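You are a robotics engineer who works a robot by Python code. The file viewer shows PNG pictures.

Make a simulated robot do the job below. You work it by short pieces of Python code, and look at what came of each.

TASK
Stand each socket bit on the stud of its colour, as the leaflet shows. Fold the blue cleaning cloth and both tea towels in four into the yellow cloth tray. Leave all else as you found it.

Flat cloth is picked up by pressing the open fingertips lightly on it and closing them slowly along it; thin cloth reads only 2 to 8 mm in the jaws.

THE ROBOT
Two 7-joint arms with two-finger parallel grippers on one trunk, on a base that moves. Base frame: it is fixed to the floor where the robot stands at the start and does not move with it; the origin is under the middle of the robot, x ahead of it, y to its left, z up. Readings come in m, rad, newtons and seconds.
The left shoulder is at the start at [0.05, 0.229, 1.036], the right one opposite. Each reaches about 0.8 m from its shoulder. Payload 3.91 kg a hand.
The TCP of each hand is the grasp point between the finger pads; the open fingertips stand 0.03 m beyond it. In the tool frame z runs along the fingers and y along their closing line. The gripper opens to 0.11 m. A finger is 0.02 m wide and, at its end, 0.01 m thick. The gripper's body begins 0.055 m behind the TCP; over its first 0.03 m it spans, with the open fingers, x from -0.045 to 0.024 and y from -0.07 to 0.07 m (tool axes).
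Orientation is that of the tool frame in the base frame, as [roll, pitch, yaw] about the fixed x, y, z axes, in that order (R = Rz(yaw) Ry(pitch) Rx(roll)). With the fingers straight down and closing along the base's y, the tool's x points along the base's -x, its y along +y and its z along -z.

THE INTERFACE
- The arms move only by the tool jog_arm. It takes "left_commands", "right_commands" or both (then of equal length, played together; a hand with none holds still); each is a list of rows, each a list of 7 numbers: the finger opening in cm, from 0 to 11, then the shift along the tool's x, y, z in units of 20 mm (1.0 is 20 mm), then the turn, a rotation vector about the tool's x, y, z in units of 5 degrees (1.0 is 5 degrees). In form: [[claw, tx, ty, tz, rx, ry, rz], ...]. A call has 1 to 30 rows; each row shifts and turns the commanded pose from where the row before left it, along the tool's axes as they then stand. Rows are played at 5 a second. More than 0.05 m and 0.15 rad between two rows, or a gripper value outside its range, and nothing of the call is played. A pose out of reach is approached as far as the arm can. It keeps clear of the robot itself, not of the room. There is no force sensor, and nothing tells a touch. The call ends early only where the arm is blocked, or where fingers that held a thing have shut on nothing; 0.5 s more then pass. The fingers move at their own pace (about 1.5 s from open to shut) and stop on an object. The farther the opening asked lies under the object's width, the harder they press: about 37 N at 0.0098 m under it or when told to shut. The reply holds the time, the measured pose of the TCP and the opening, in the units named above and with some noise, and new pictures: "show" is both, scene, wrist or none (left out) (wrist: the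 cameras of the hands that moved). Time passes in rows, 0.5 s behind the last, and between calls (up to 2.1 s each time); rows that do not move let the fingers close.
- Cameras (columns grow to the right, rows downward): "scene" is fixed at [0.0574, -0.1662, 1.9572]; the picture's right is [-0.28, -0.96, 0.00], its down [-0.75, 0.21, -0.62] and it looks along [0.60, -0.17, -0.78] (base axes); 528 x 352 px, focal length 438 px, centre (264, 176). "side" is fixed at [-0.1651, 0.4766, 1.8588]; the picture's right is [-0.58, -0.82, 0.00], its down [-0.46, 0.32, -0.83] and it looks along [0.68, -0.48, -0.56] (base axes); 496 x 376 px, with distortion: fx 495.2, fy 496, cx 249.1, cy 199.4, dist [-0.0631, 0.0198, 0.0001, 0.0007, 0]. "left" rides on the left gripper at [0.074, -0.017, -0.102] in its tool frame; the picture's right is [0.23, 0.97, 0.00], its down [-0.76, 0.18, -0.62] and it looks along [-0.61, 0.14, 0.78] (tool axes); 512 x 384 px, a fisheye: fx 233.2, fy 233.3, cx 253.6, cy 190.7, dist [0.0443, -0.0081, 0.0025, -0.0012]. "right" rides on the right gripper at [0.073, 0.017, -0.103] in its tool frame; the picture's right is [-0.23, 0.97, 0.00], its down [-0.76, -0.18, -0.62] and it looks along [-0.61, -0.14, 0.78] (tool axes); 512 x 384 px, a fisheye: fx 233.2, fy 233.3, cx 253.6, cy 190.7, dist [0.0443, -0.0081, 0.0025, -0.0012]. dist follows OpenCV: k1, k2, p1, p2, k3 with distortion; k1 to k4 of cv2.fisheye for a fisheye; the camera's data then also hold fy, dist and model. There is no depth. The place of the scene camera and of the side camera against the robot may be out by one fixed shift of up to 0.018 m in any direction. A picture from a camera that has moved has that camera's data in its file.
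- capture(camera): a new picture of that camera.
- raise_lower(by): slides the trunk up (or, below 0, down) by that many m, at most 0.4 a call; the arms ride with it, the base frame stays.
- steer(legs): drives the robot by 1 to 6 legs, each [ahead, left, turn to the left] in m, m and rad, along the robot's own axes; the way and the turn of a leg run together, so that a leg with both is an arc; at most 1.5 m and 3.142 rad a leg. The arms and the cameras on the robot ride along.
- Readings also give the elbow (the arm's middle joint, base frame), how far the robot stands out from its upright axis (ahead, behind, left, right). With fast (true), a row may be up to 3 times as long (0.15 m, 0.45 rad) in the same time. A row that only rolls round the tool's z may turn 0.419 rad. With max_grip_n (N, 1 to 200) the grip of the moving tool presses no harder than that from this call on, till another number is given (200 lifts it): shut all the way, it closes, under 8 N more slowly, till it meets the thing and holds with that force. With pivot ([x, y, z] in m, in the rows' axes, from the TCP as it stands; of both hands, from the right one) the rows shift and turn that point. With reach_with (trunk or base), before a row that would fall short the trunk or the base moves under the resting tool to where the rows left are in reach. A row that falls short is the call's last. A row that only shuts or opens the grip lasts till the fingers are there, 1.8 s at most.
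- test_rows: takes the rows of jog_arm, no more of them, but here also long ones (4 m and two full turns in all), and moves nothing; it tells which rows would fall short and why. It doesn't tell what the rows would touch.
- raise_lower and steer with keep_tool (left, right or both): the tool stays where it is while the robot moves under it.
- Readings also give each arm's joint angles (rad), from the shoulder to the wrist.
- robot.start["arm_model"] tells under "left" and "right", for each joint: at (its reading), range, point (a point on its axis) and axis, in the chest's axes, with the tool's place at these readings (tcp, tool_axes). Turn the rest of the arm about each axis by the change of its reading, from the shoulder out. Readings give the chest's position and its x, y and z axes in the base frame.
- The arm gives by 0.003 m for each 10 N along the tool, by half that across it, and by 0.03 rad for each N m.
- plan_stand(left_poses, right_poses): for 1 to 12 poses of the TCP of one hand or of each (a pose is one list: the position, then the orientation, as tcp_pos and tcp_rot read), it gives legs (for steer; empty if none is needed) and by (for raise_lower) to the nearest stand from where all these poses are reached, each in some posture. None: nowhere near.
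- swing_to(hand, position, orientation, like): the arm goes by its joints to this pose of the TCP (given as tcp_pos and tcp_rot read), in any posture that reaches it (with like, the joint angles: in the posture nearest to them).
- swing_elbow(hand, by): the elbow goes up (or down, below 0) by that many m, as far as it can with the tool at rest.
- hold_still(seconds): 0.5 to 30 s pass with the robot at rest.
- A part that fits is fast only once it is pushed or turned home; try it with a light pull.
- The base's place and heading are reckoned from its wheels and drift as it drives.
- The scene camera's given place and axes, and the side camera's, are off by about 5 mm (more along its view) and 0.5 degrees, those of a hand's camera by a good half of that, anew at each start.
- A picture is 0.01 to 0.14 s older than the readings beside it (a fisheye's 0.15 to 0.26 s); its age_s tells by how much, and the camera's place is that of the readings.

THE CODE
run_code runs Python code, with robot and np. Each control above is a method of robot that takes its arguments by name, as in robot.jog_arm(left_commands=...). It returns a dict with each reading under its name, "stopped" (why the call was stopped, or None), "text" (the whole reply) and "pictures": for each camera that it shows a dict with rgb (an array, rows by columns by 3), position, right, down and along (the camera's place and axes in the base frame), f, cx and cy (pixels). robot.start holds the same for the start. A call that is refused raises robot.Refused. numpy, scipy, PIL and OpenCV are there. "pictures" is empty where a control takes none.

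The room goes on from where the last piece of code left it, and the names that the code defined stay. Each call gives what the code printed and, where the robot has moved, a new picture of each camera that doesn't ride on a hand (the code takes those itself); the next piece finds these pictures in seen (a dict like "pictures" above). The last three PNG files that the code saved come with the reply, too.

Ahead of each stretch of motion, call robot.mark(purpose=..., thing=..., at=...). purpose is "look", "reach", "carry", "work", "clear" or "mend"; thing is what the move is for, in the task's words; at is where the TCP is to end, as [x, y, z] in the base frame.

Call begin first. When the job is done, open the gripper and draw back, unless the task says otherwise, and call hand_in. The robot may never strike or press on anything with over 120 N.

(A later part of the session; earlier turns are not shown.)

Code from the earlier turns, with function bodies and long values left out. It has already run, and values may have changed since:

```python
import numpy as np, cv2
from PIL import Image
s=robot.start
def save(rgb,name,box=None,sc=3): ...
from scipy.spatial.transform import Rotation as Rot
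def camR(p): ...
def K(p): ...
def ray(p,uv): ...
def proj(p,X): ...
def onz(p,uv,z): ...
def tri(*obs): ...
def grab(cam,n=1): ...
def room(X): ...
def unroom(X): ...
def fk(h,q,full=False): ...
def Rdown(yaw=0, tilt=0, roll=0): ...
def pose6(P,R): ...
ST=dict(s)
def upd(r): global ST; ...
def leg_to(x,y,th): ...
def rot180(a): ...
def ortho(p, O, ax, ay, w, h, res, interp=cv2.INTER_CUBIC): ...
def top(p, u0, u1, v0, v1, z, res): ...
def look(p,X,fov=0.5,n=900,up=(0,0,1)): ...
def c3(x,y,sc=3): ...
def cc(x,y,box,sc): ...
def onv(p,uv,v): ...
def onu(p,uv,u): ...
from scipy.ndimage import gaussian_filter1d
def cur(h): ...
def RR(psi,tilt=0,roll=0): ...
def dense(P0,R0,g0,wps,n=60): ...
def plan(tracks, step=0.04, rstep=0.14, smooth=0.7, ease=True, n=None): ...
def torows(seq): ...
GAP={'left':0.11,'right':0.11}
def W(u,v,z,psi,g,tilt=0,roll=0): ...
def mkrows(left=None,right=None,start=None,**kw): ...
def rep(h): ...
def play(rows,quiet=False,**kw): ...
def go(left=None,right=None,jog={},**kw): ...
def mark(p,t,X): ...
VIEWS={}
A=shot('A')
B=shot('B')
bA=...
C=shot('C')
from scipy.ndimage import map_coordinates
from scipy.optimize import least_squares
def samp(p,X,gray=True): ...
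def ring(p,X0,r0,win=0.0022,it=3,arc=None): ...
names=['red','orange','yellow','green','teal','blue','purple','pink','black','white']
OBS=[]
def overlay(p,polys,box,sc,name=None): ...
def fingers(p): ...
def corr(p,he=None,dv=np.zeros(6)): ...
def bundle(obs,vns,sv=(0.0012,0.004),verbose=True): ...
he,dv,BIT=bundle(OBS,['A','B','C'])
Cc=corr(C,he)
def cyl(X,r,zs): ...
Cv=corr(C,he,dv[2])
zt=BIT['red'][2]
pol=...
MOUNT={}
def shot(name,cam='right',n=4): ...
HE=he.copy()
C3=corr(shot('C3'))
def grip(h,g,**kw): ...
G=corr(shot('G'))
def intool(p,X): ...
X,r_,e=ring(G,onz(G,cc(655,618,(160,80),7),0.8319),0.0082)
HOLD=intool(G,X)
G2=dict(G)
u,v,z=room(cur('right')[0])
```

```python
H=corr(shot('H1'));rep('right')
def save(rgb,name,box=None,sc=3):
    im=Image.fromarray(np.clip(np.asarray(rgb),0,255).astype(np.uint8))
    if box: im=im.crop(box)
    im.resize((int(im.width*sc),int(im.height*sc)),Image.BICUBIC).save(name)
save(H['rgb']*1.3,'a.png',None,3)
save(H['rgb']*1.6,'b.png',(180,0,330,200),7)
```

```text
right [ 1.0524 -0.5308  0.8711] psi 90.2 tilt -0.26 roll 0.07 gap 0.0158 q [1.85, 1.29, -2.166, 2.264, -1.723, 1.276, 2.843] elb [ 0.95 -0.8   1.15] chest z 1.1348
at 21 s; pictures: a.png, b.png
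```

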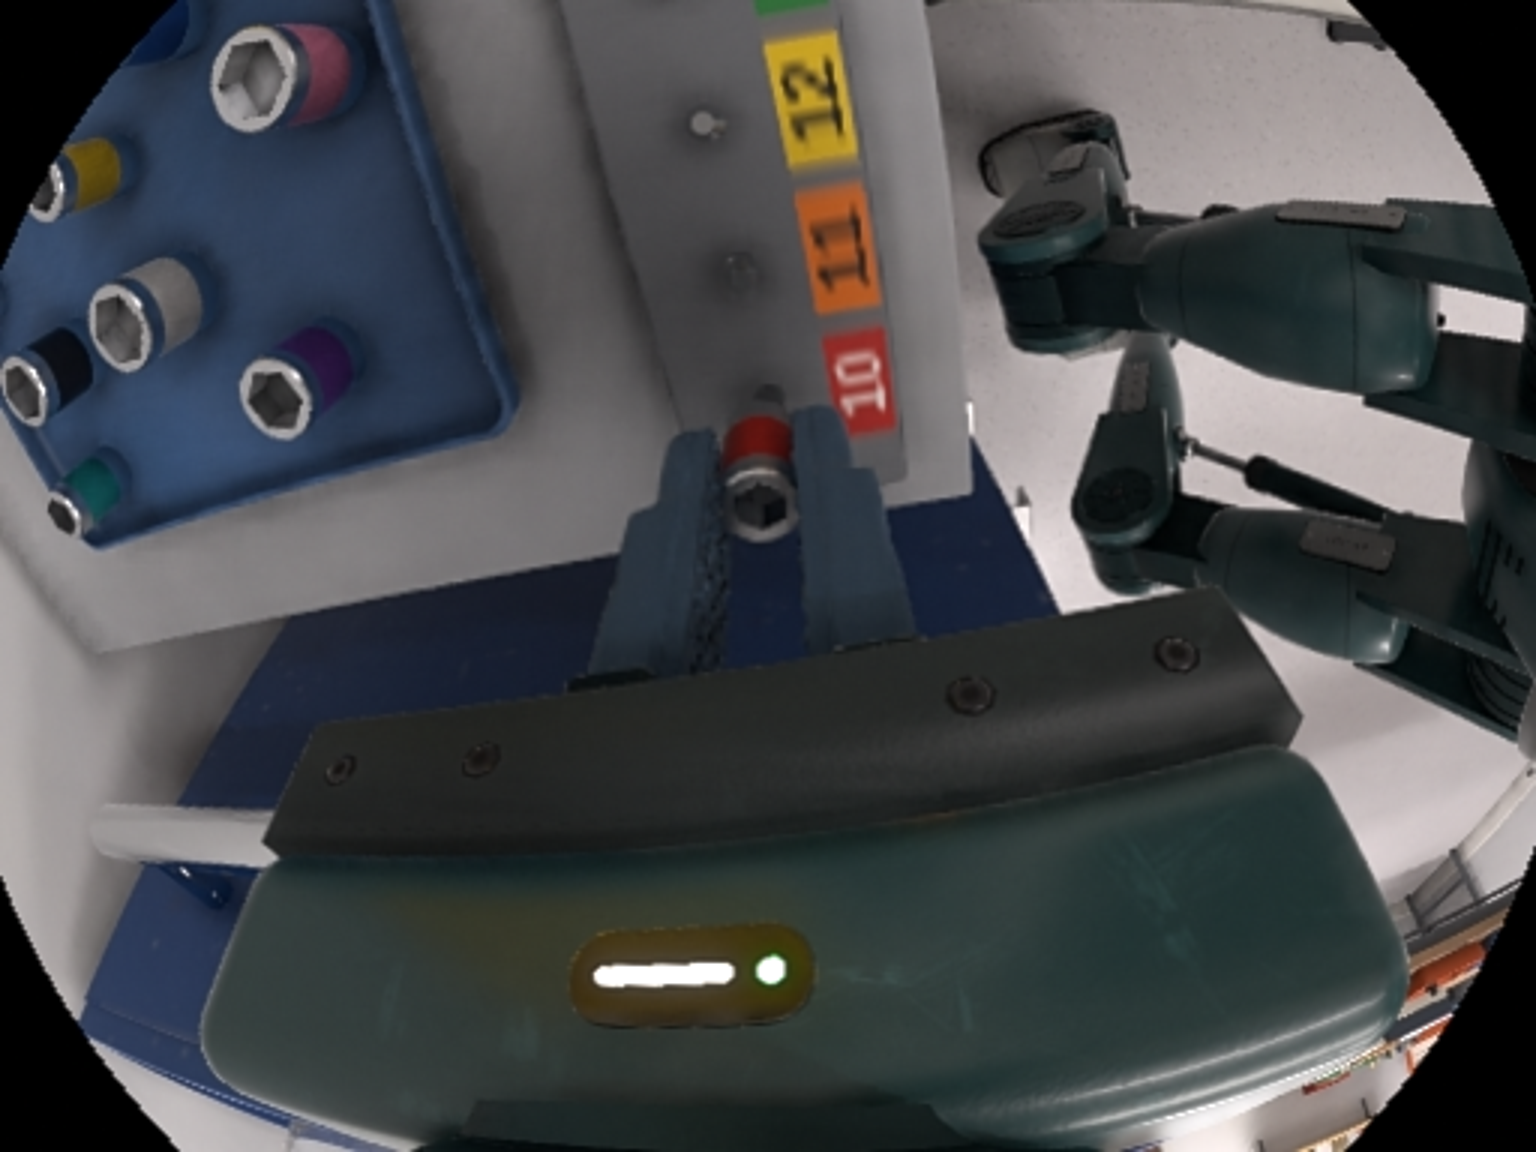

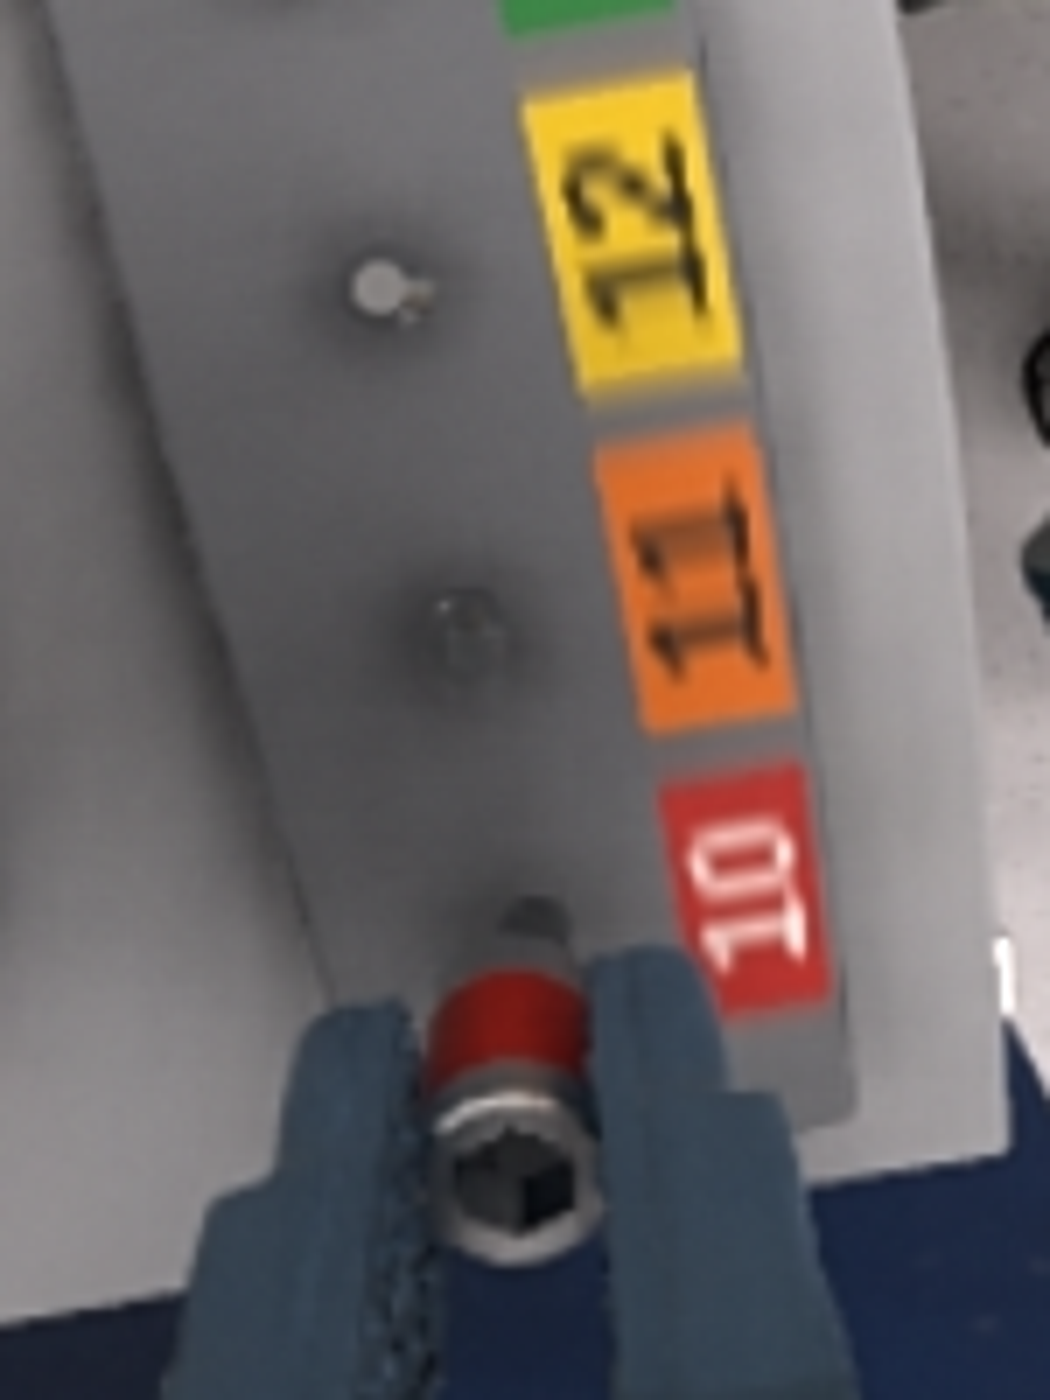

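```python
Ac=corr(A);Bc=corr(B)
ims=[top(p,1.005,1.085,-0.49,-0.66,0.803,0.00012) for p in(H,Ac)]
save(np.vstack(ims)*1.5,'a.png',None,1)
def labelfit(p,X0,yaw0=0.0,w=0.030,h=0.015,occl=None):
    # edges of a coloured label near X0 on its plane; gives edge points as pixels per side
    ax=unroom([np.cos(yaw0),np.sin(yaw0),0]);ay=unroom([-np.sin(yaw0),np.cos(yaw0),0]);out=[]
    for n_,t_,d,L in((ax,ay,h/2,w),(-ax,ay,h/2,w),(ay,ax,w/2,h),(-ay,ax,w/2,h)):
        ts=np.linspace(-0.35,0.35,12)*L;ds=d+np.linspace(-0.0025,0.0025,51)
        X=X0+ts[:,None,None]*t_+ds[None,:,None]*n_;uv=proj(p,X.reshape(-1,3))
        I=np.stack([map_coordinates(p['rgb'][...,c],[uv[:,1],uv[:,0]],order=3,mode='nearest') for c in range(3)],-1).reshape(12,51,3)
        ch=I.max(2)-I.min(2);Gd=-np.gradient(gaussian_filter1d(ch,2,axis=1),axis=1);j=Gd.argmax(1)
        out.append((ds[j],ts,Gd.max(1)))
    return out
for i in range(3):
    X0=unroom([1.032,-0.531-0.036*i,0.803]);o=labelfit(H,X0);print(i,[(round(np.median(d)*1000,2),round(np.std(d)*1000,2)) for d,t,g in o])
X,r_,e=ring(H,onz(H,cc(379,286,(180,0),7),0.812),0.0025,win=0.001);print('stud3 top',room(X),r_*2000)
print(room(H['position']))
```

```text
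0 [(np.float64(8.1), np.float64(1.62)), (np.float64(8.6), np.float64(1.43)), (np.float64(17.1), np.float64(1.3)), (np.float64(12.9), np.float64(0.79))]
1 [(np.float64(6.65), np.float64(1.13)), (np.float64(9.6), np.float64(0.08)), (np.float64(17.15), np.float64(0.35)), (np.float64(13.0), np.float64(1.13))]
2 [(np.float64(6.95), np.float64(1.38)), (np.float64(9.65), np.float64(1.22)), (np.float64(16.7), np.float64(1.3)), (np.float64(12.9), np.float64(1.04))]
stud3 top [ 1.0494 -0.6009  0.812 ] 4.815930002683083
[ 1.0357 -0.6038  0.9739]
at 21 s; pictures: a.png
```

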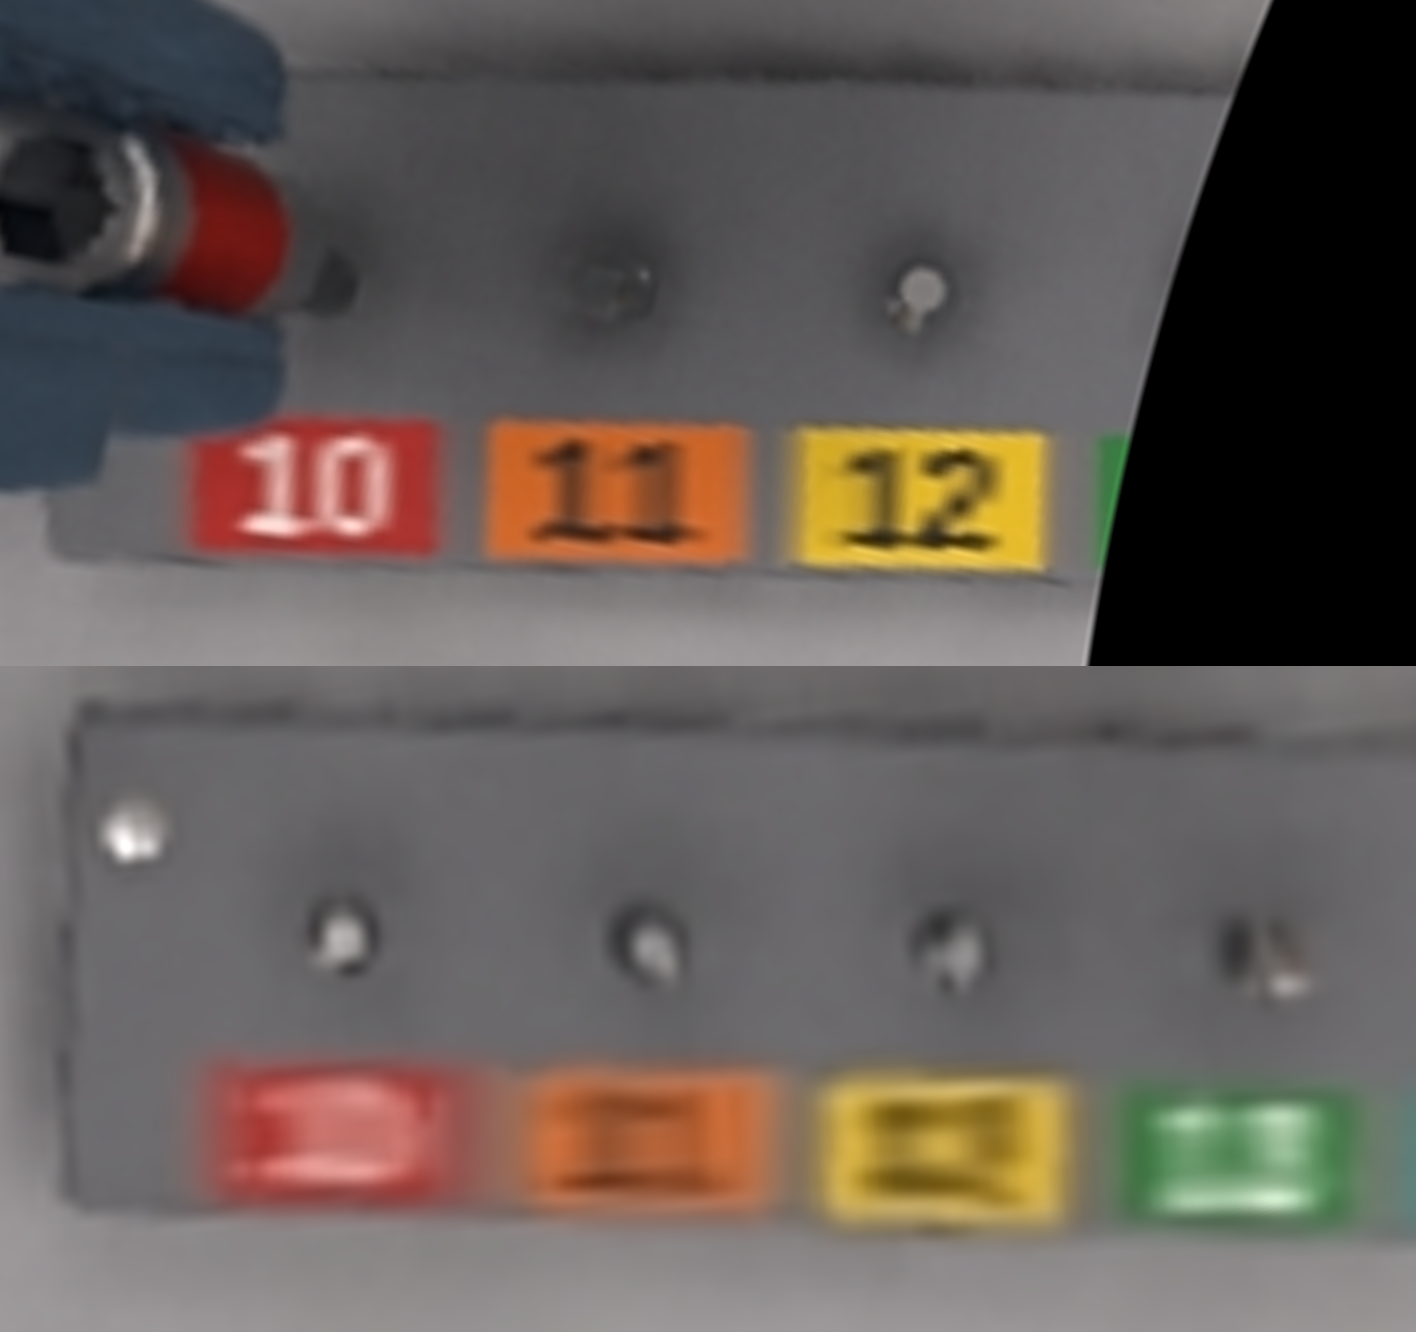

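```python
def tool_for(Xaxis_xy,z,psi,hold):
    R=RR(psi);o=R@np.array([hold[0],hold[1],0]);return np.array([Xaxis_xy[0]-o[0],Xaxis_xy[1]-o[1],z]),R
ST1=unroom([1.0510,-0.5289,0.805])
P,R=tool_for(ST1,0.8476,-270,HOLD)
mark('carry','red socket bit',room(P))
go(right=[(P+[0,0,0.014],R,0),(P+[0,0,0.0005],R,0)],step=0.007)
```

```text
right [ 1.0512 -0.5289  0.8503] psi 89.7 tilt -0.11 roll -0.09 gap 0.0158 q [1.707, 1.279, -2.091, 2.244, -1.792, 1.246, 2.868] elb [ 0.95 -0.8   1.14] chest z 1.1359
at 22 s; pictures: scene, side
```

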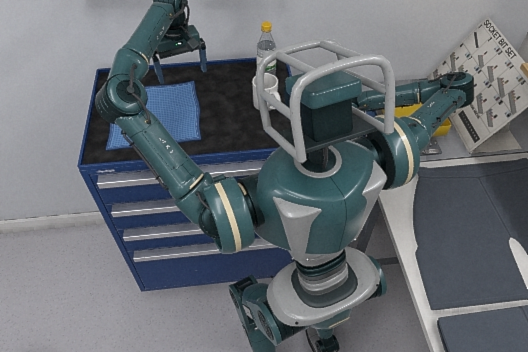

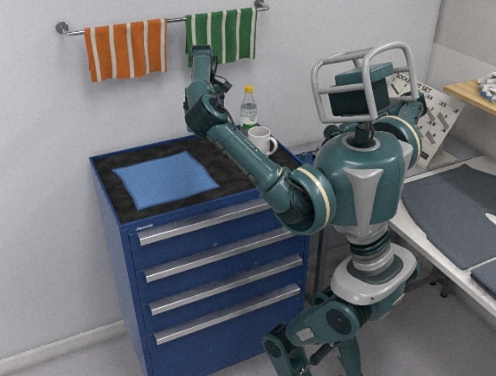

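```python
H2=corr(shot('H2'));rep('right')
H2b=dict(H2);H2b['rgb']=H2['rgb']*1.7
Xb=H2['tcp'][0]+H2['tcp'][1]@HOLD
overlay(H2b,cyl(Xb,0.0082,[Xb[2],Xb[2]-0.03]),(200,60,320,200),9,'a.png')
```

```text
right [ 1.0519 -0.5295  0.8502] psi 89.7 tilt -0.18 roll -0.20 gap 0.0158 q [1.707, 1.279, -2.091, 2.244, -1.792, 1.246, 2.868] elb [ 0.95 -0.8   1.14] chest z 1.1359
at 22 s; pictures: a.png
```

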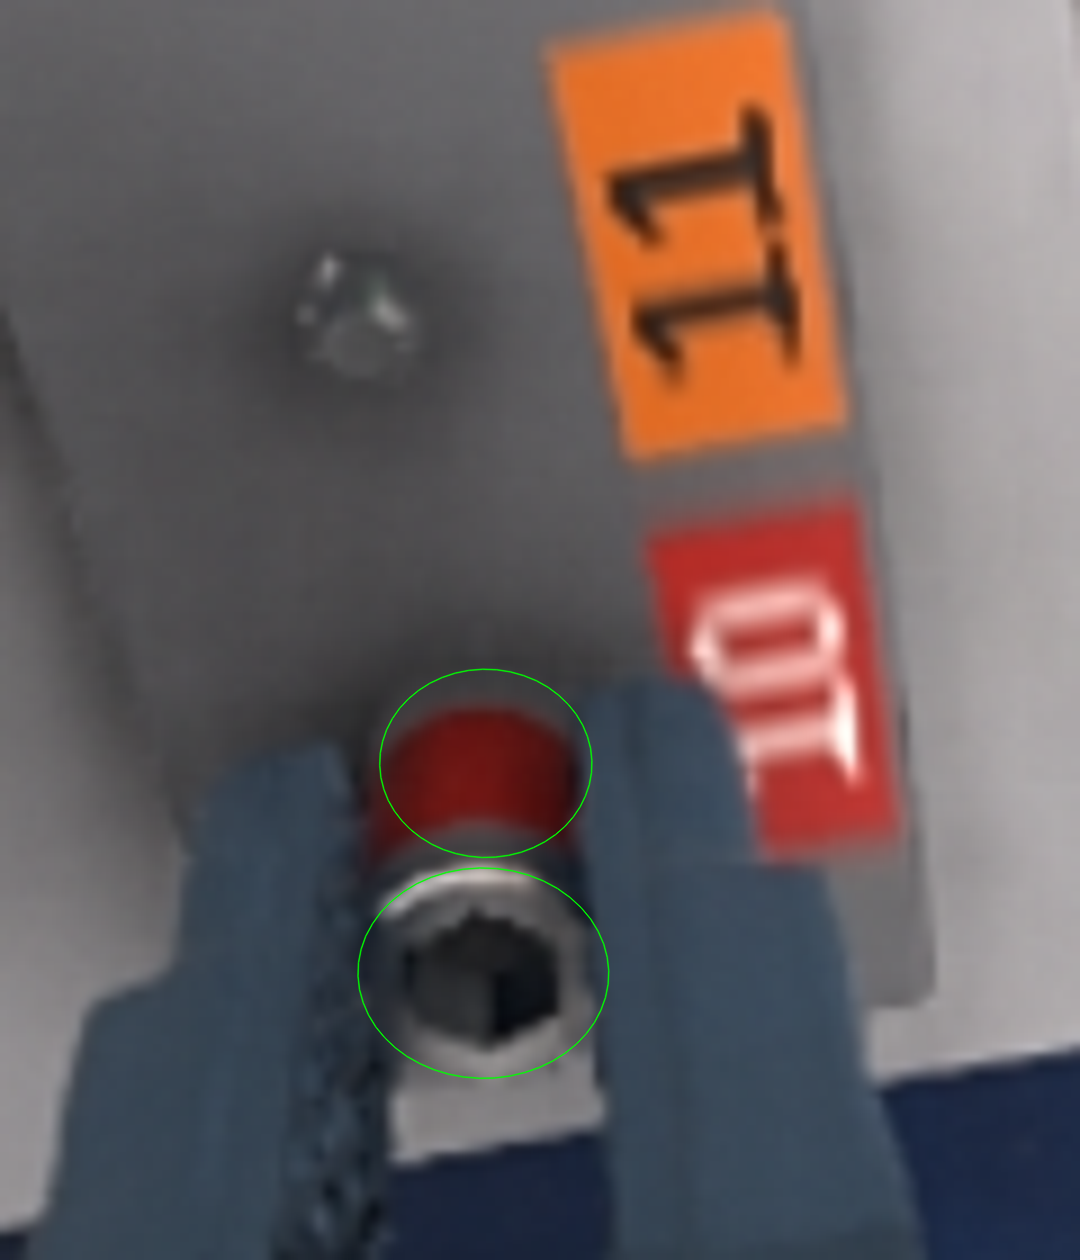

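```python
def chroma(p):
    im=p['rgb'];return im.max(2)-im.min(2)
def edge_pts(p,X0,yaw,w,h,sides=(0,1,2,3),win=0.002):
    ax=unroom([np.cos(yaw),np.sin(yaw),0]);ay=unroom([-np.sin(yaw),np.cos(yaw),0]);out=[]
    for si,(n_,t_,d,L) in enumerate(((ax,ay,h/2,w),(-ax,ay,h/2,w),(ay,ax,w/2,h),(-ay,ax,w/2,h))):
        if si not in sides: continue
        ts=np.linspace(-0.38,0.38,10)*L;ds=d+np.linspace(-win*0.6,win,41)
        X=X0+ts[:,None,None]*t_+ds[None,:,None]*n_;uv=proj(p,X.reshape(-1,3))
        ok=((uv[:,0]>2)&(uv[:,0]<509)&(uv[:,1]>2)&(uv[:,1]<381)).reshape(10,41).all(1)
        I=np.stack([map_coordinates(p['rgb'][...,c],[uv[:,1],uv[:,0]],order=3,mode='nearest') for c in range(3)],-1).reshape(10,41,3)
        bg=I[:,-5:].mean(1);dist=np.linalg.norm(I-bg[:,None],axis=2)
        for k in range(10):
            if not ok[k]: continue
            m=dist[k].max()
            if m<25: continue
            j=np.where(dist[k]>m/2)[0].max()
            if j>=40: continue
            f=(dist[k,j]-m/2)/(dist[k,j]-dist[k,j+1]);dd=ds[j]+f*(ds[1]-ds[0])
            out.append((si,proj(p,X0+ts[k]*t_+dd*n_)))
    return out
def railfit(p,idx,x0,fixz=None,wh=None,it=2,verbose=True,skip={}):
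    # x0: label 0 centre u,v, yaw, z, w, h ; pitch 36 mm
    x=np.array(x0,float)
    for _ in range(it):
        E=[]
        for i in idx:
            X0=unroom([x[0]+0.036*i*np.sin(x[2]),x[1]-0.036*i*np.cos(x[2]),x[3]])
            E+=[(i,si,uv) for si,uv in edge_pts(p,X0,x[2],x[4],x[5],[k for k in range(4) if k not in skip.get(i,())])]
        I=np.array([e[0] for e in E]);Sd=np.array([e[1] for e in E]);UV=np.array([e[2] for e in E]);D=room(ray(p,UV));o=room(p['position'])
        def res(y):
            X=o+D*((y[3]-o[2])/D[:,2])[:,None];d=X[:,:2]-y[:2];c,s_=np.cos(y[2]),np.sin(y[2])
            a=c*d[:,0]+s_*d[:,1];b=-s_*d[:,0]+c*d[:,1]+0.036*I
            r=np.choose(Sd,[a-y[5]/2,-a-y[5]/2,b-y[4]/2,-b-y[4]/2])*1000
            ex=[]
            if fixz is not None: ex.append((y[3]-fixz)*1e4)
            if wh is not None: ex+=[(y[4]-wh[0])*1e3*3,(y[5]-wh[1])*1e3*3]
            return np.r_[r,ex]
        f=least_squares(res,x,x_scale=[1e-3,1e-3,1e-2,1e-3,1e-3,1e-3],loss='soft_l1',f_scale=0.2);x=f.x
    if verbose: print('rail u %.4f v %.4f yaw %.2f z %.4f w %.2f h %.2f n %d med %.2f'%(x[0],x[1],np.degrees(x[2]),x[3],x[4]*1e3,x[5]*1e3,len(E),np.median(abs(f.fun))))
    return x
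x0=[1.0268,-0.529,-0.02,0.805,0.030,0.016]
H=corr(VIEWS['H1'])
xa=railfit(H,[0,1,2],x0,skip={0:(0,)})
xb=railfit(H2,[0,1,2],x0,skip={0:(0,)})
xc=railfit(Ac,range(6),[1.028,-0.531,-0.02,0.805,0.030,0.016])
for z in(0.812,0.816,0.82):
    print(z,room(onz(H2,cc(355,345,(200,60),9),z)),room(onz(H,cc(379,286,(180,0),7),z)))
for k,uv in(('pink',(253,78)),('purple',(277,398)),('white',(121,326))):
    X,r_,e=ring(H,onz(H,c3(*uv),0.8319),0.00825+0.0005*names.index(k));print(k,room(X),room(BIT[k]),r_*2000)
save(top(H2,1.005,1.085,-0.49,-0.66,0.806,0.00012)*1.6,'a.png',None,1)
```

```text
rail u 1.0269 v -0.5286 yaw -1.26 z 0.8046 w 30.22 h 16.26 n 109 med 0.09
rail u 1.0280 v -0.5296 yaw -1.35 z 0.8055 w 30.33 h 17.86 n 96 med 0.08
rail u 1.0279 v -0.5318 yaw -1.44 z 0.8011 w 30.20 h 17.83 n 129 med 0.12
0.812 [ 1.0527 -0.5656  0.812 ] [ 1.0495 -0.601   0.812 ]
0.816 [ 1.0521 -0.5667  0.816 ] [ 1.0491 -0.601   0.816 ]
0.82 [ 1.0516 -0.5677  0.82  ] [ 1.0488 -0.6011  0.82  ]
pink [ 1.1356 -0.6462  0.8319] [ 1.1391 -0.6487  0.8319] 22.916146350546345
purple [ 1.1678 -0.5755  0.8319] [ 1.1724 -0.5772  0.8319] 22.38127631216479
white [ 1.2089 -0.6125  0.8319] [ 1.2136 -0.615   0.8319] 24.968127921935483
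at 22 s; pictures: a.png
```

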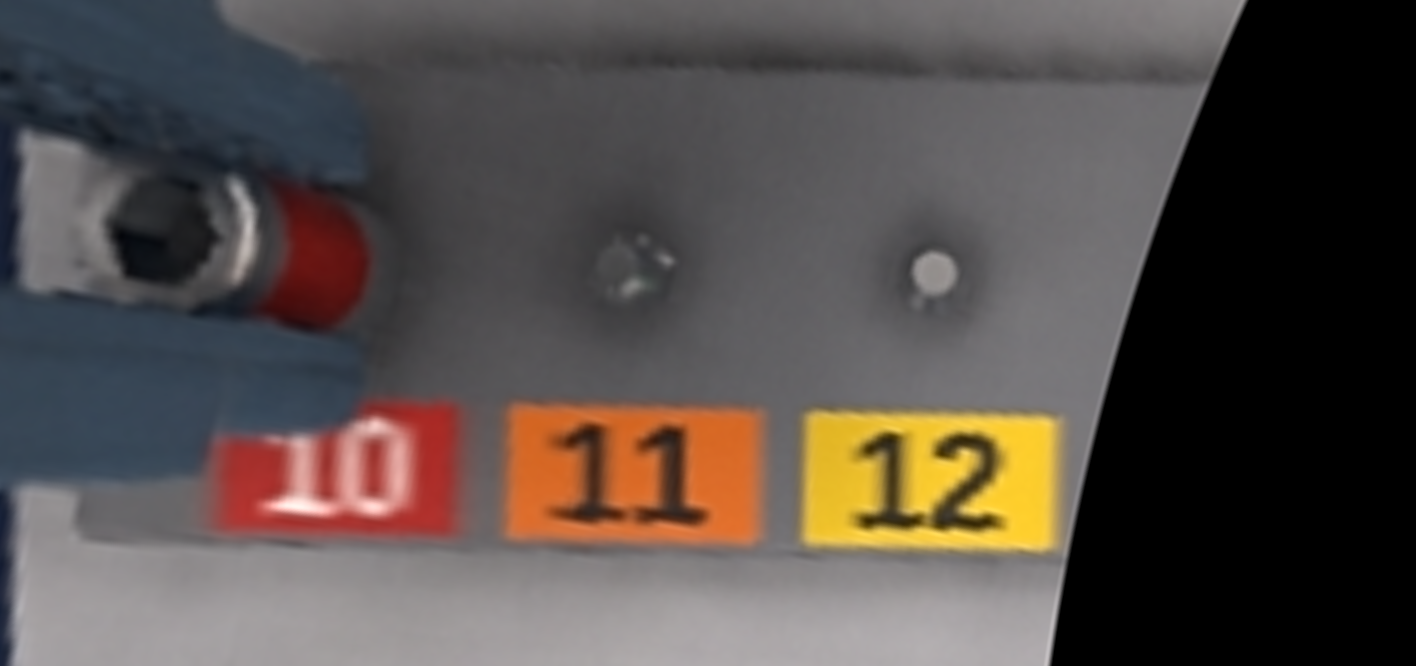

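```python
def dz(h,mm,n=1,g=None,**kw):
    g=GAP[h] if g is None else g
    return play({h+'_commands':[[g*100,0,0,mm/20/n,0,0,0]]*n},**kw)
mark('work','red socket bit',[1.051,-0.529,0.8476])
r=dz('right',5,3)
```

```text
right [ 1.0512 -0.5289  0.8502] psi 89.6 tilt -0.11 roll -0.32 gap 0.0158 q [1.702, 1.281, -2.087, 2.243, -1.796, 1.244, 2.868] elb [ 0.95 -0.8   1.14] chest z 1.1362
at 23 s; pictures: scene, side
```

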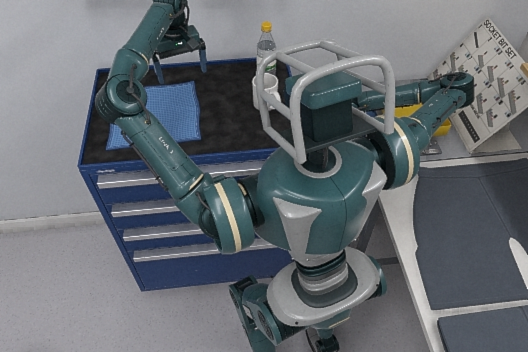

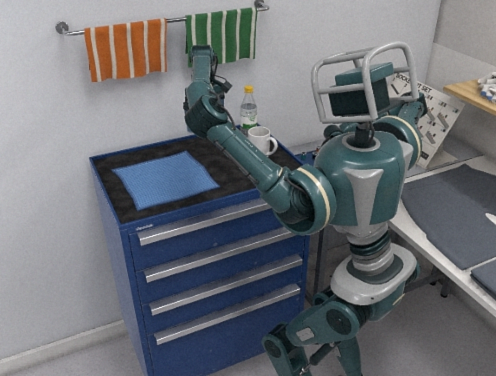

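```python
r=dz('right',-5,2)
if ST['right_tcp_pos'][2]<0.8515:
    r=dz('right',-4,2)
```

```text
right [ 1.0513 -0.5289  0.8503] psi 89.6 tilt -0.00 roll -0.09 gap 0.0158 q [1.703, 1.283, -2.086, 2.244, -1.792, 1.248, 2.866] elb [ 0.95 -0.8   1.14] chest z 1.1357
right [ 1.0512 -0.5291  0.8515] psi 89.6 tilt -0.00 roll -0.09 gap 0.0158 q [1.705, 1.285, -2.082, 2.248, -1.789, 1.251, 2.866] elb [ 0.95 -0.8   1.14] chest z 1.1358
at 24 s; pictures: scene, side
```

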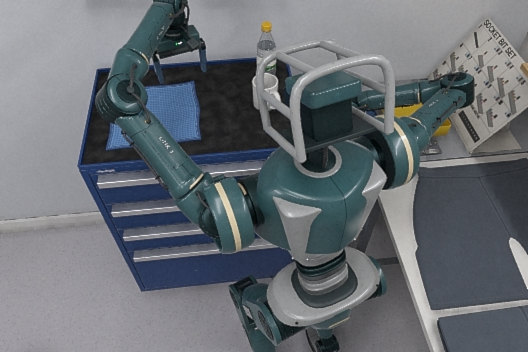

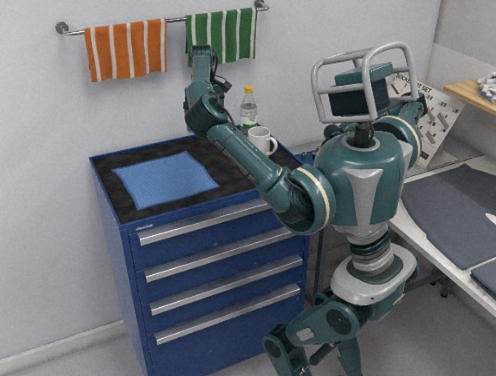

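```python
H3=corr(shot('H3',n=8));rep('right')
def shift(p,q,box):
    a=p['rgb'].mean(2)[box[1]:box[3],box[0]:box[2]].astype(np.float32);b=q['rgb'].mean(2).astype(np.float32)
    yy,xx=np.mgrid[box[1]:box[3],box[0]:box[2]]
    def res(v): return (map_coordinates(b,[yy+v[1],xx+v[0]],order=3)*v[2]+v[3]-a).ravel()
    return least_squares(res,[0,0,1,0]).x[:2]
print('bit',shift(H2,H3,(243,134,263,181)),'label',shift(H2,H3,(262,62,292,108)),'finger',shift(H2,H3,(272,150,302,175)))
save(np.hstack([H2['rgb'][110:195,220:290],H3['rgb'][110:195,220:290]])*2,'a.png',None,11)
```

```text
right [ 1.052  -0.5297  0.8514] psi 89.6 tilt -0.05 roll -0.14 gap 0.0158 q [1.705, 1.285, -2.082, 2.248, -1.789, 1.251, 2.866] elb [ 0.95 -0.8   1.14] chest z 1.1358
bit [-0.0123 -0.0332] label [0.0471 0.4331] finger [-0.      0.1501]
at 24 s; pictures: a.png
```

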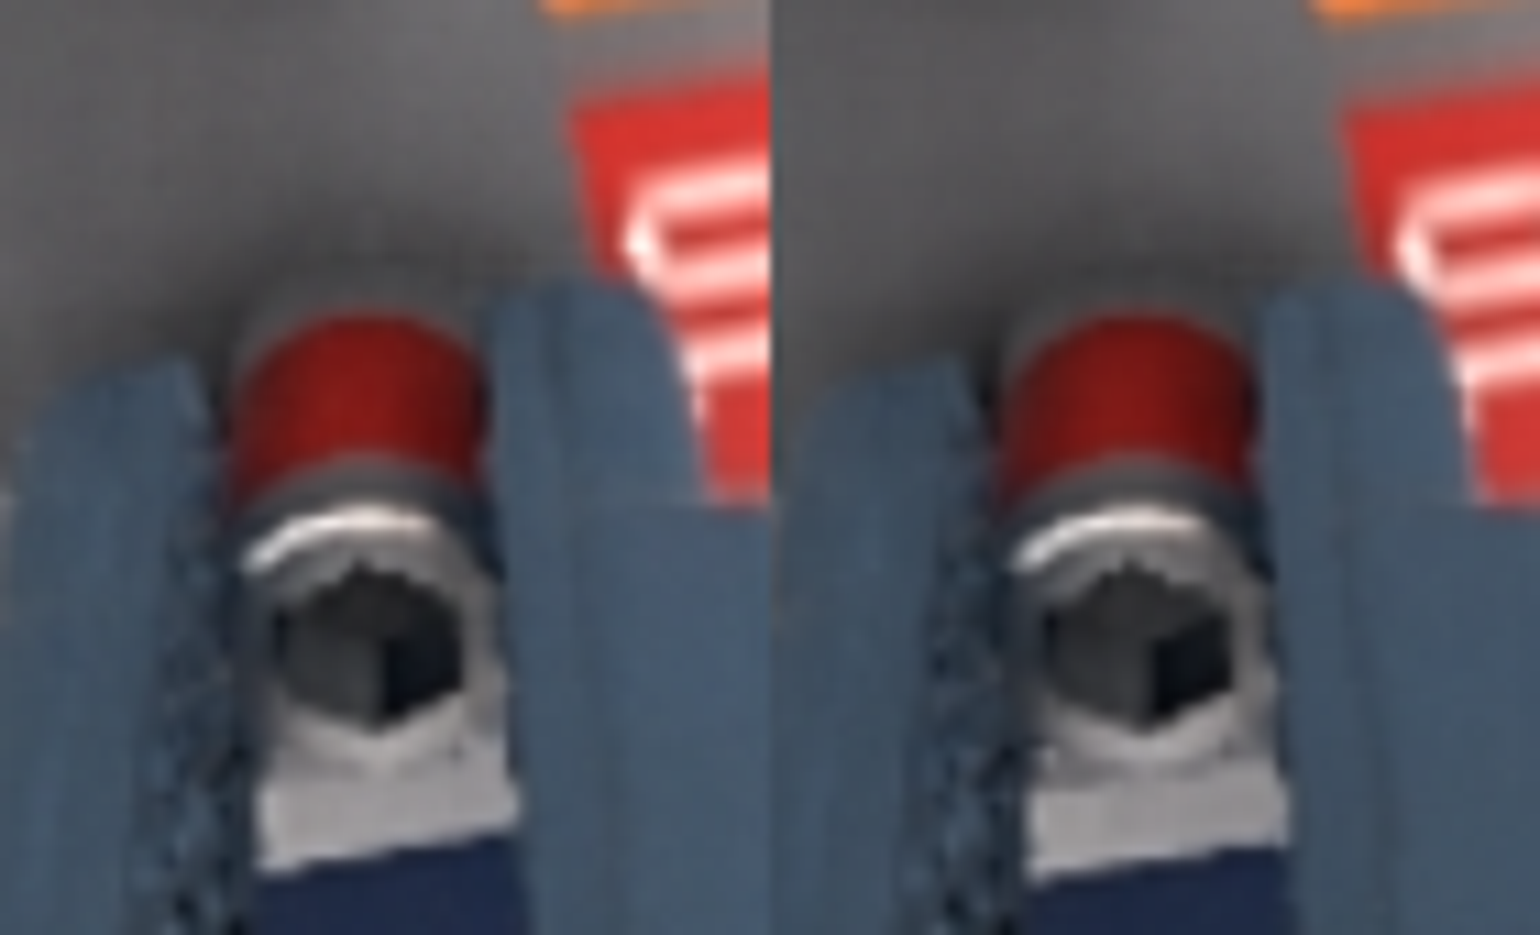

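```python
rows=[[0,0,0,-0.25,0,0,0]]*2+[[0,0,0,0,0,0,0]]+[[0,0,0,0.25,0,0,0]]*2+[[0,0,0,0.155,0,0,0]]*4
r=play({'right_commands':rows})   # aim ends 10.5 mm under the seat
zs=ST['right_tcp_pos'][2]
r=dz('right',-12.9,3)
```

```text
right [ 1.0515 -0.5286  0.8487] psi 89.5 tilt -0.11 roll -0.32 gap 0.0158 q [1.684, 1.279, -2.072, 2.239, -1.801, 1.244, 2.869] elb [ 0.95 -0.79  1.14] chest z 1.136
right [ 1.0515 -0.5288  0.8522] psi 89.6 tilt -0.00 roll -0.09 gap 0.0158 q [1.689, 1.286, -2.063, 2.248, -1.789, 1.258, 2.866] elb [ 0.95 -0.8   1.14] chest z 1.1356
at 27 s; pictures: scene, side
```

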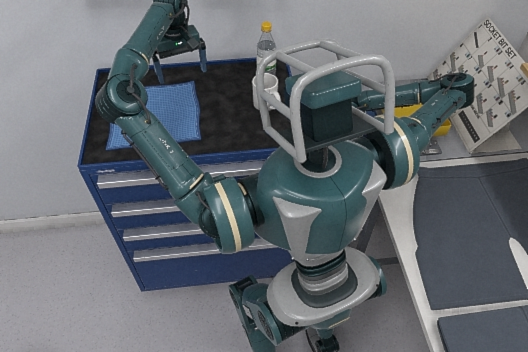

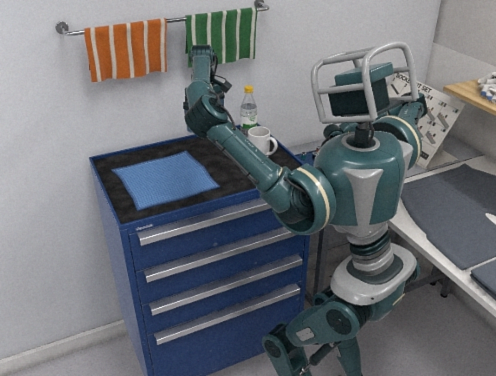

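```python
H4=corr(shot('H4',n=8));rep('right')
print('bit',shift(H3,H4,(243,134,263,181)),'label',shift(H3,H4,(262,62,292,108)))
save(np.hstack([H3['rgb'][110:195,220:290],H4['rgb'][110:195,220:290]])*2,'a.png',None,11)
```

```text
right [ 1.0519 -0.5292  0.8524] psi 89.7 tilt -0.06 roll -0.13 gap 0.0158 q [1.689, 1.286, -2.063, 2.248, -1.789, 1.258, 2.866] elb [ 0.95 -0.8   1.14] chest z 1.1356
bit [0.0535 0.4933] label [ 0.2751 -0.3774]
at 27 s; pictures: a.png
```

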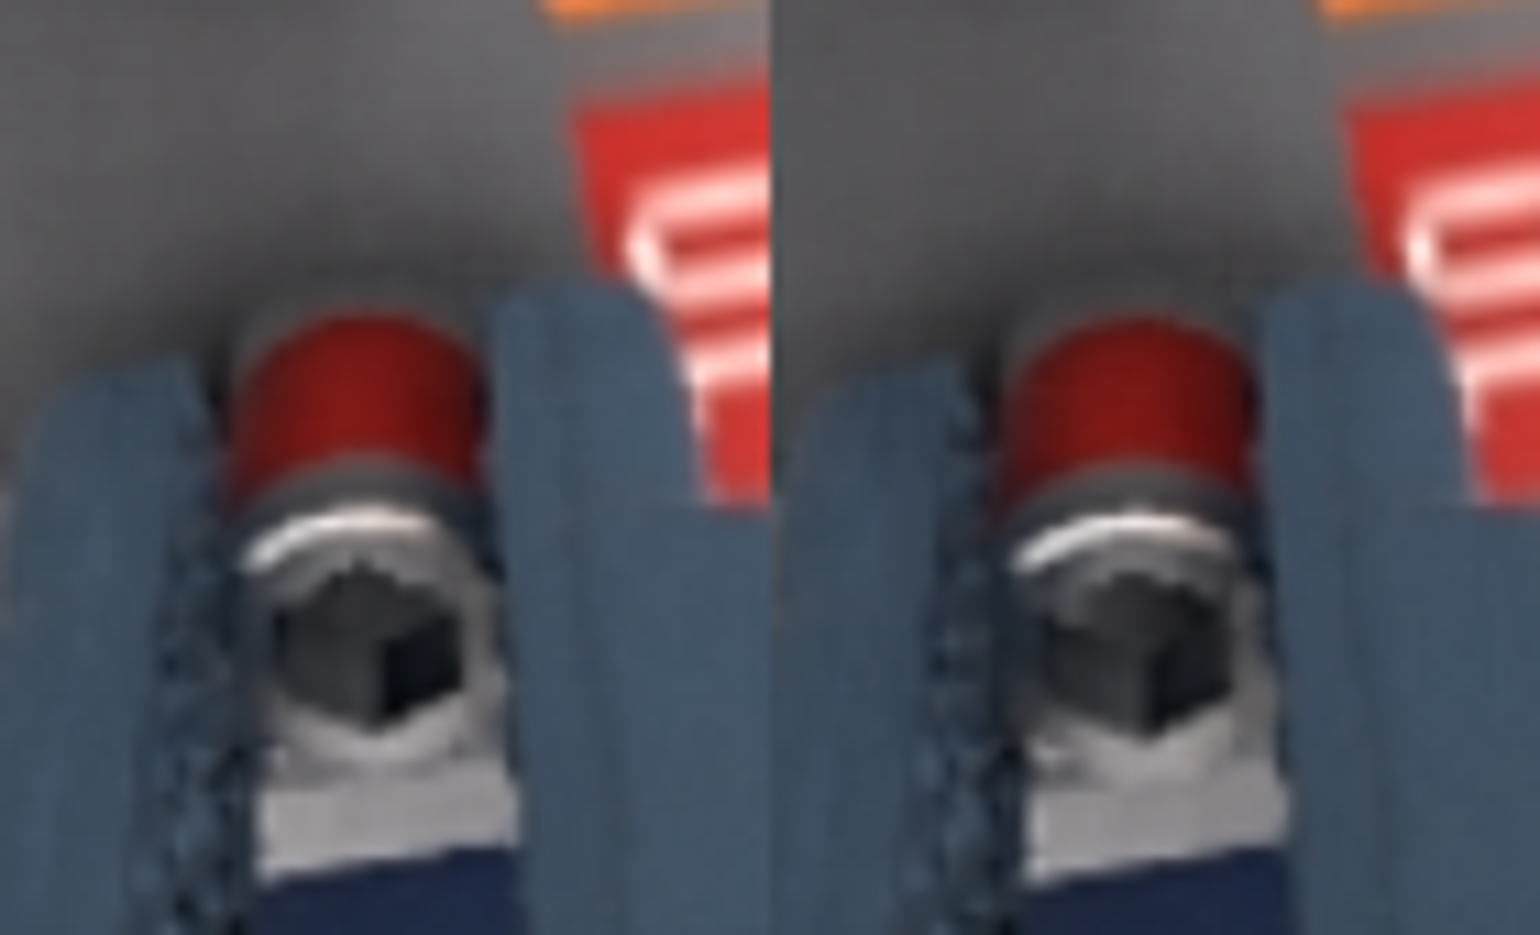

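```python
import inspect
PITCH=0.03545
def railfit(p,idx,x0,fixz=None,wh=(0.0298,0.016),it=2,verbose=True,skip={}):
    x=np.array(x0,float)
    for _ in range(it):
        E=[]
        for i in idx:
            X0=unroom([x[0]+PITCH*i*np.sin(x[2]),x[1]-PITCH*i*np.cos(x[2]),x[3]])
            E+=[(i,si,uv) for si,uv in edge_pts(p,X0,x[2],x[4],x[5],[k for k in (0,2,3) if k not in skip.get(i,())])]
        I=np.array([e[0] for e in E]);Sd=np.array([e[1] for e in E]);UV=np.array([e[2] for e in E]);D=room(ray(p,UV));o=room(p['position'])
        def res(y):
            X=o+D*((y[3]-o[2])/D[:,2])[:,None];d=X[:,:2]-y[:2];c,s_=np.cos(y[2]),np.sin(y[2])
            a=c*d[:,0]+s_*d[:,1];b=-s_*d[:,0]+c*d[:,1]+PITCH*I
            r=np.choose(Sd,[a-y[5]/2,-a-y[5]/2,b-y[4]/2,-b-y[4]/2])*1000
            return np.r_[r,(y[3]-0.8074)*(1e4 if fixz else 300),(y[4]-wh[0])*2e3,(y[5]-wh[1])*1e5,(y[2]+0.0228)*100]
        f=least_squares(res,x,x_scale=[1e-3,1e-3,1e-2,1e-3,1e-3,1e-3],loss='soft_l1',f_scale=0.2);x=f.x
    if verbose: print('rail u %.4f v %.4f yaw %.2f z %.4f w %.2f h %.2f n %d med %.2f'%(x[0],x[1],np.degrees(x[2]),x[3],x[4]*1e3,x[5]*1e3,len(E),np.median(abs(f.fun))))
    return x
RAIL=[1.027,-0.530,-0.0228,0.8074,0.0298,0.016]
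def stud(x,i,off=0.0236):
    c,s_=np.cos(x[2]),np.sin(x[2]);return np.array([x[0]+PITCH*i*s_+off*c,x[1]-PITCH*i*c+off*s_,x[3]])
for p in(H,H2,H4):
    x=railfit(p,[0,1,2],RAIL,skip={0:(0,2)});print(stud(x,0),stud(x,2),'bit axis',room(p['tcp'][0]+p['tcp'][1]@(HOLD+[0,0,0.03])))
    X,r_,e=ring(p,unroom(stud(x,2))+[0,0,0.007],0.0024,win=0.001);print('  stud3 top',room(X),r_*2000)
RAIL=x
mark('carry','red socket bit',[1.052,-0.529,0.849])
r=dz('right',5,2)
mark('clear','red socket bit',[1.052,-0.529,0.895])
grip('right',0.029)
def to_bit(k):
    u,v,z=room(cur('right')[0]);b=room(BIT[k]);g=0.0165+0.001*names.index(k)+0.0115
    mark('reach',k+' socket bit',[b[0],b[1],0.845])
    go(right=[W(u,v,0.893,-270,GAP['right']),W(u+0.01,v,0.90,-270,GAP['right']),W(b[0]-0.015,b[1],0.895,-270,g),W(b[0],b[1],0.878,-270,g)],step=0.04,smooth=0.4)
to_bit('orange')
```

```text
rail u 1.0271 v -0.5297 yaw -1.34 z 0.8074 w 29.95 h 16.00 n 70 med 0.11
[ 1.0507 -0.5302  0.8074] [ 1.049  -0.6011  0.8074] bit axis [ 1.0526 -0.5313  0.8285]
  stud3 top [ 1.0492 -0.6009  0.8144] 4.747810815854126
rail u 1.0289 v -0.5308 yaw -1.30 z 0.8078 w 29.86 h 16.00 n 64 med 0.08
[ 1.0525 -0.5313  0.8078] [ 1.0509 -0.6022  0.8078] bit axis [ 1.0523 -0.53    0.8076]
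  stud3 top [ 1.0512 -0.6021  0.8148] 4.834486971509473
rail u 1.0287 v -0.5307 yaw -1.32 z 0.8106 w 30.17 h 16.00 n 62 med 0.03
[ 1.0523 -0.5313  0.8106] [ 1.0506 -0.6021  0.8106] bit axis [ 1.0522 -0.5296  0.8098]
  stud3 top [ 1.0511 -0.6021  0.8176] 4.886633444884731
right [ 1.0512 -0.5287  0.8486] psi 89.6 tilt -0.00 roll -0.09 gap 0.0158 q [1.681, 1.283, -2.065, 2.244, -1.799, 1.25, 2.868] elb [ 0.95 -0.79  1.14] chest z 1.1359
right [ 1.0504 -0.5272  0.8479] psi 89.7 tilt -0.11 roll -0.21 gap 0.0288 q [1.677, 1.278, -2.066, 2.246, -1.805, 1.248, 2.875] elb [ 0.95 -0.79  1.14] chest z 1.1358
right [ 1.3115 -0.6598  0.8775] psi 90.1 tilt 0.29 roll -0.03 gap 0.0288 q [1.611, 0.951, -1.923, 0.951, -1.356, 1.325, 1.836] elb [ 1.02 -0.72  1.14] chest z 1.1354
at 31 s; pictures: scene, side
```

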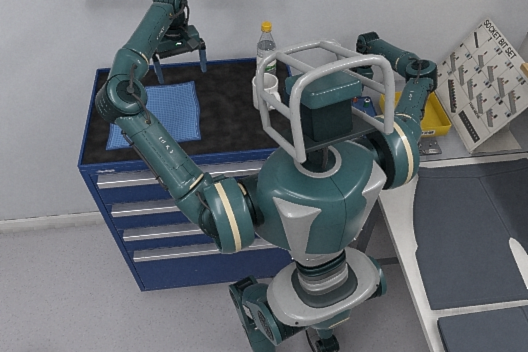

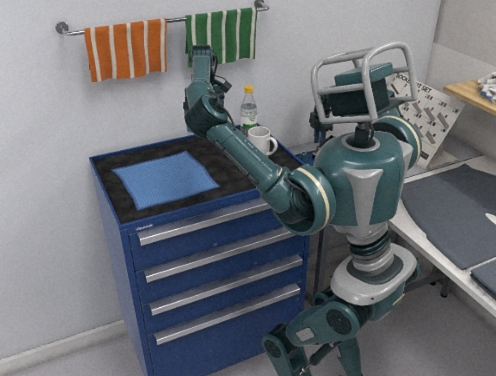

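```python
def see_bit(k,show=True):
    p=corr(shot('pick_'+k));i=names.index(k);r0=0.00825+0.0005*i
    X,r_,e=ring(p,BIT[k],r0,win=0.003,it=4);print(k,room(X),'was',room(BIT[k]),'d',r_*2000,e)
    if show:
        q=dict(p);q['rgb']=p['rgb']*1.4
        overlay(q,cyl(X,r_,[X[2]]),(0,0,512,260),3,'a.png')
    return X
Xo=see_bit('orange')
```

```text
orange [ 1.3133 -0.659   0.8319] was [ 1.3119 -0.6591  0.8319] d 17.809106719245904 0.11275936287451513
at 31 s; pictures: a.png
```

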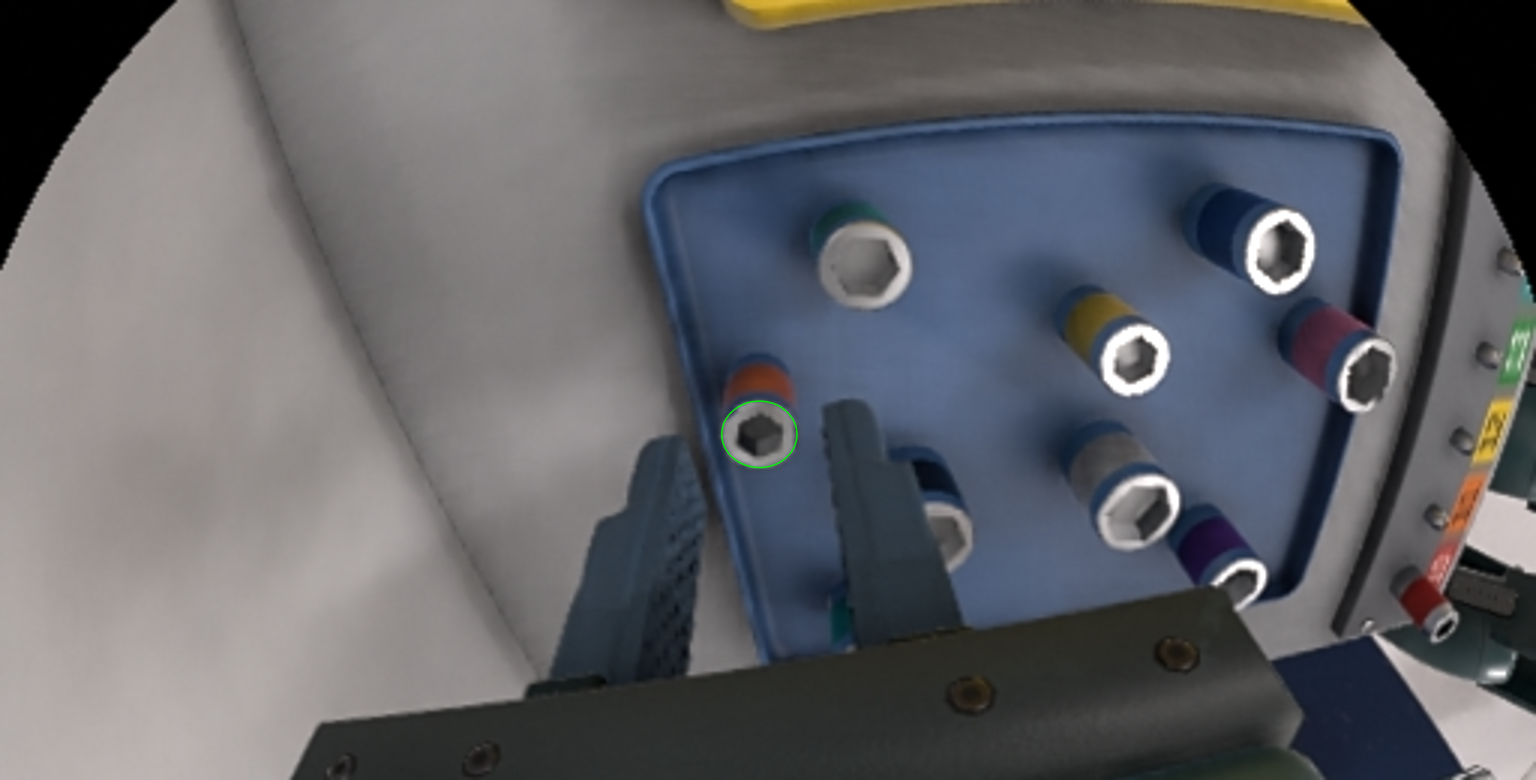

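```python
HOLDS={}
def pick(k,X):
    i=names.index(k);u,v,z=room(X);g=GAP['right']
    go(right=[W(u,v,0.868,-270,g),W(u,v,0.845,-270,g)],step=0.016,jog=dict(quiet=True))
    grip('right',0,quiet=True)
    p=corr(shot('grip_'+k));r0=0.00825+0.0005*i
    P,R=p['tcp'];X0=np.r_[P[:2],0.8319]+R@np.array([intool(p,X)[0],0,0])
    Y,r_,e=ring(p,X0,r0,win=0.002);HOLDS[k]=intool(p,Y)
    print(k,'gap',ST['right_finger_gap'],'hold',HOLDS[k]*1000,'expected',intool(p,X)*1000,'d',r_*2000,e)
    assert abs(ST['right_finger_gap']-(2*r0-0.0007))<0.002
    u,v,z=room(P);sx=stud(RAIL,i)
    mark('carry',k+' socket bit',[sx[0],sx[1],0.849])
    go(right=[W(u,v,0.892,-270,0),W(u-0.01,v,0.898,-270,0),W(sx[0]+0.015,sx[1],0.892,-270,0),W(sx[0],sx[1],0.872,-270,0)],step=0.04,smooth=0.4)
RAIL=np.array([1.0278,-0.5302,-0.0228,0.8074,0.0298,0.016])
pick('orange',Xo)
```

```text
orange gap 0.0168 hold [-0.2092 -0.1256 12.3437] expected [ 0.3658 -0.1838 12.3635] d 17.728216190374415 0.2048237271167746
right [ 1.0508 -0.5652  0.873 ] psi 89.5 tilt 0.52 roll 0.32 gap 0.0168 q [1.719, 1.449, -2.005, 2.265, -1.737, 1.333, 2.71] elb [ 0.91 -0.82  1.14] chest z 1.1358
at 35 s; pictures: scene, side
```

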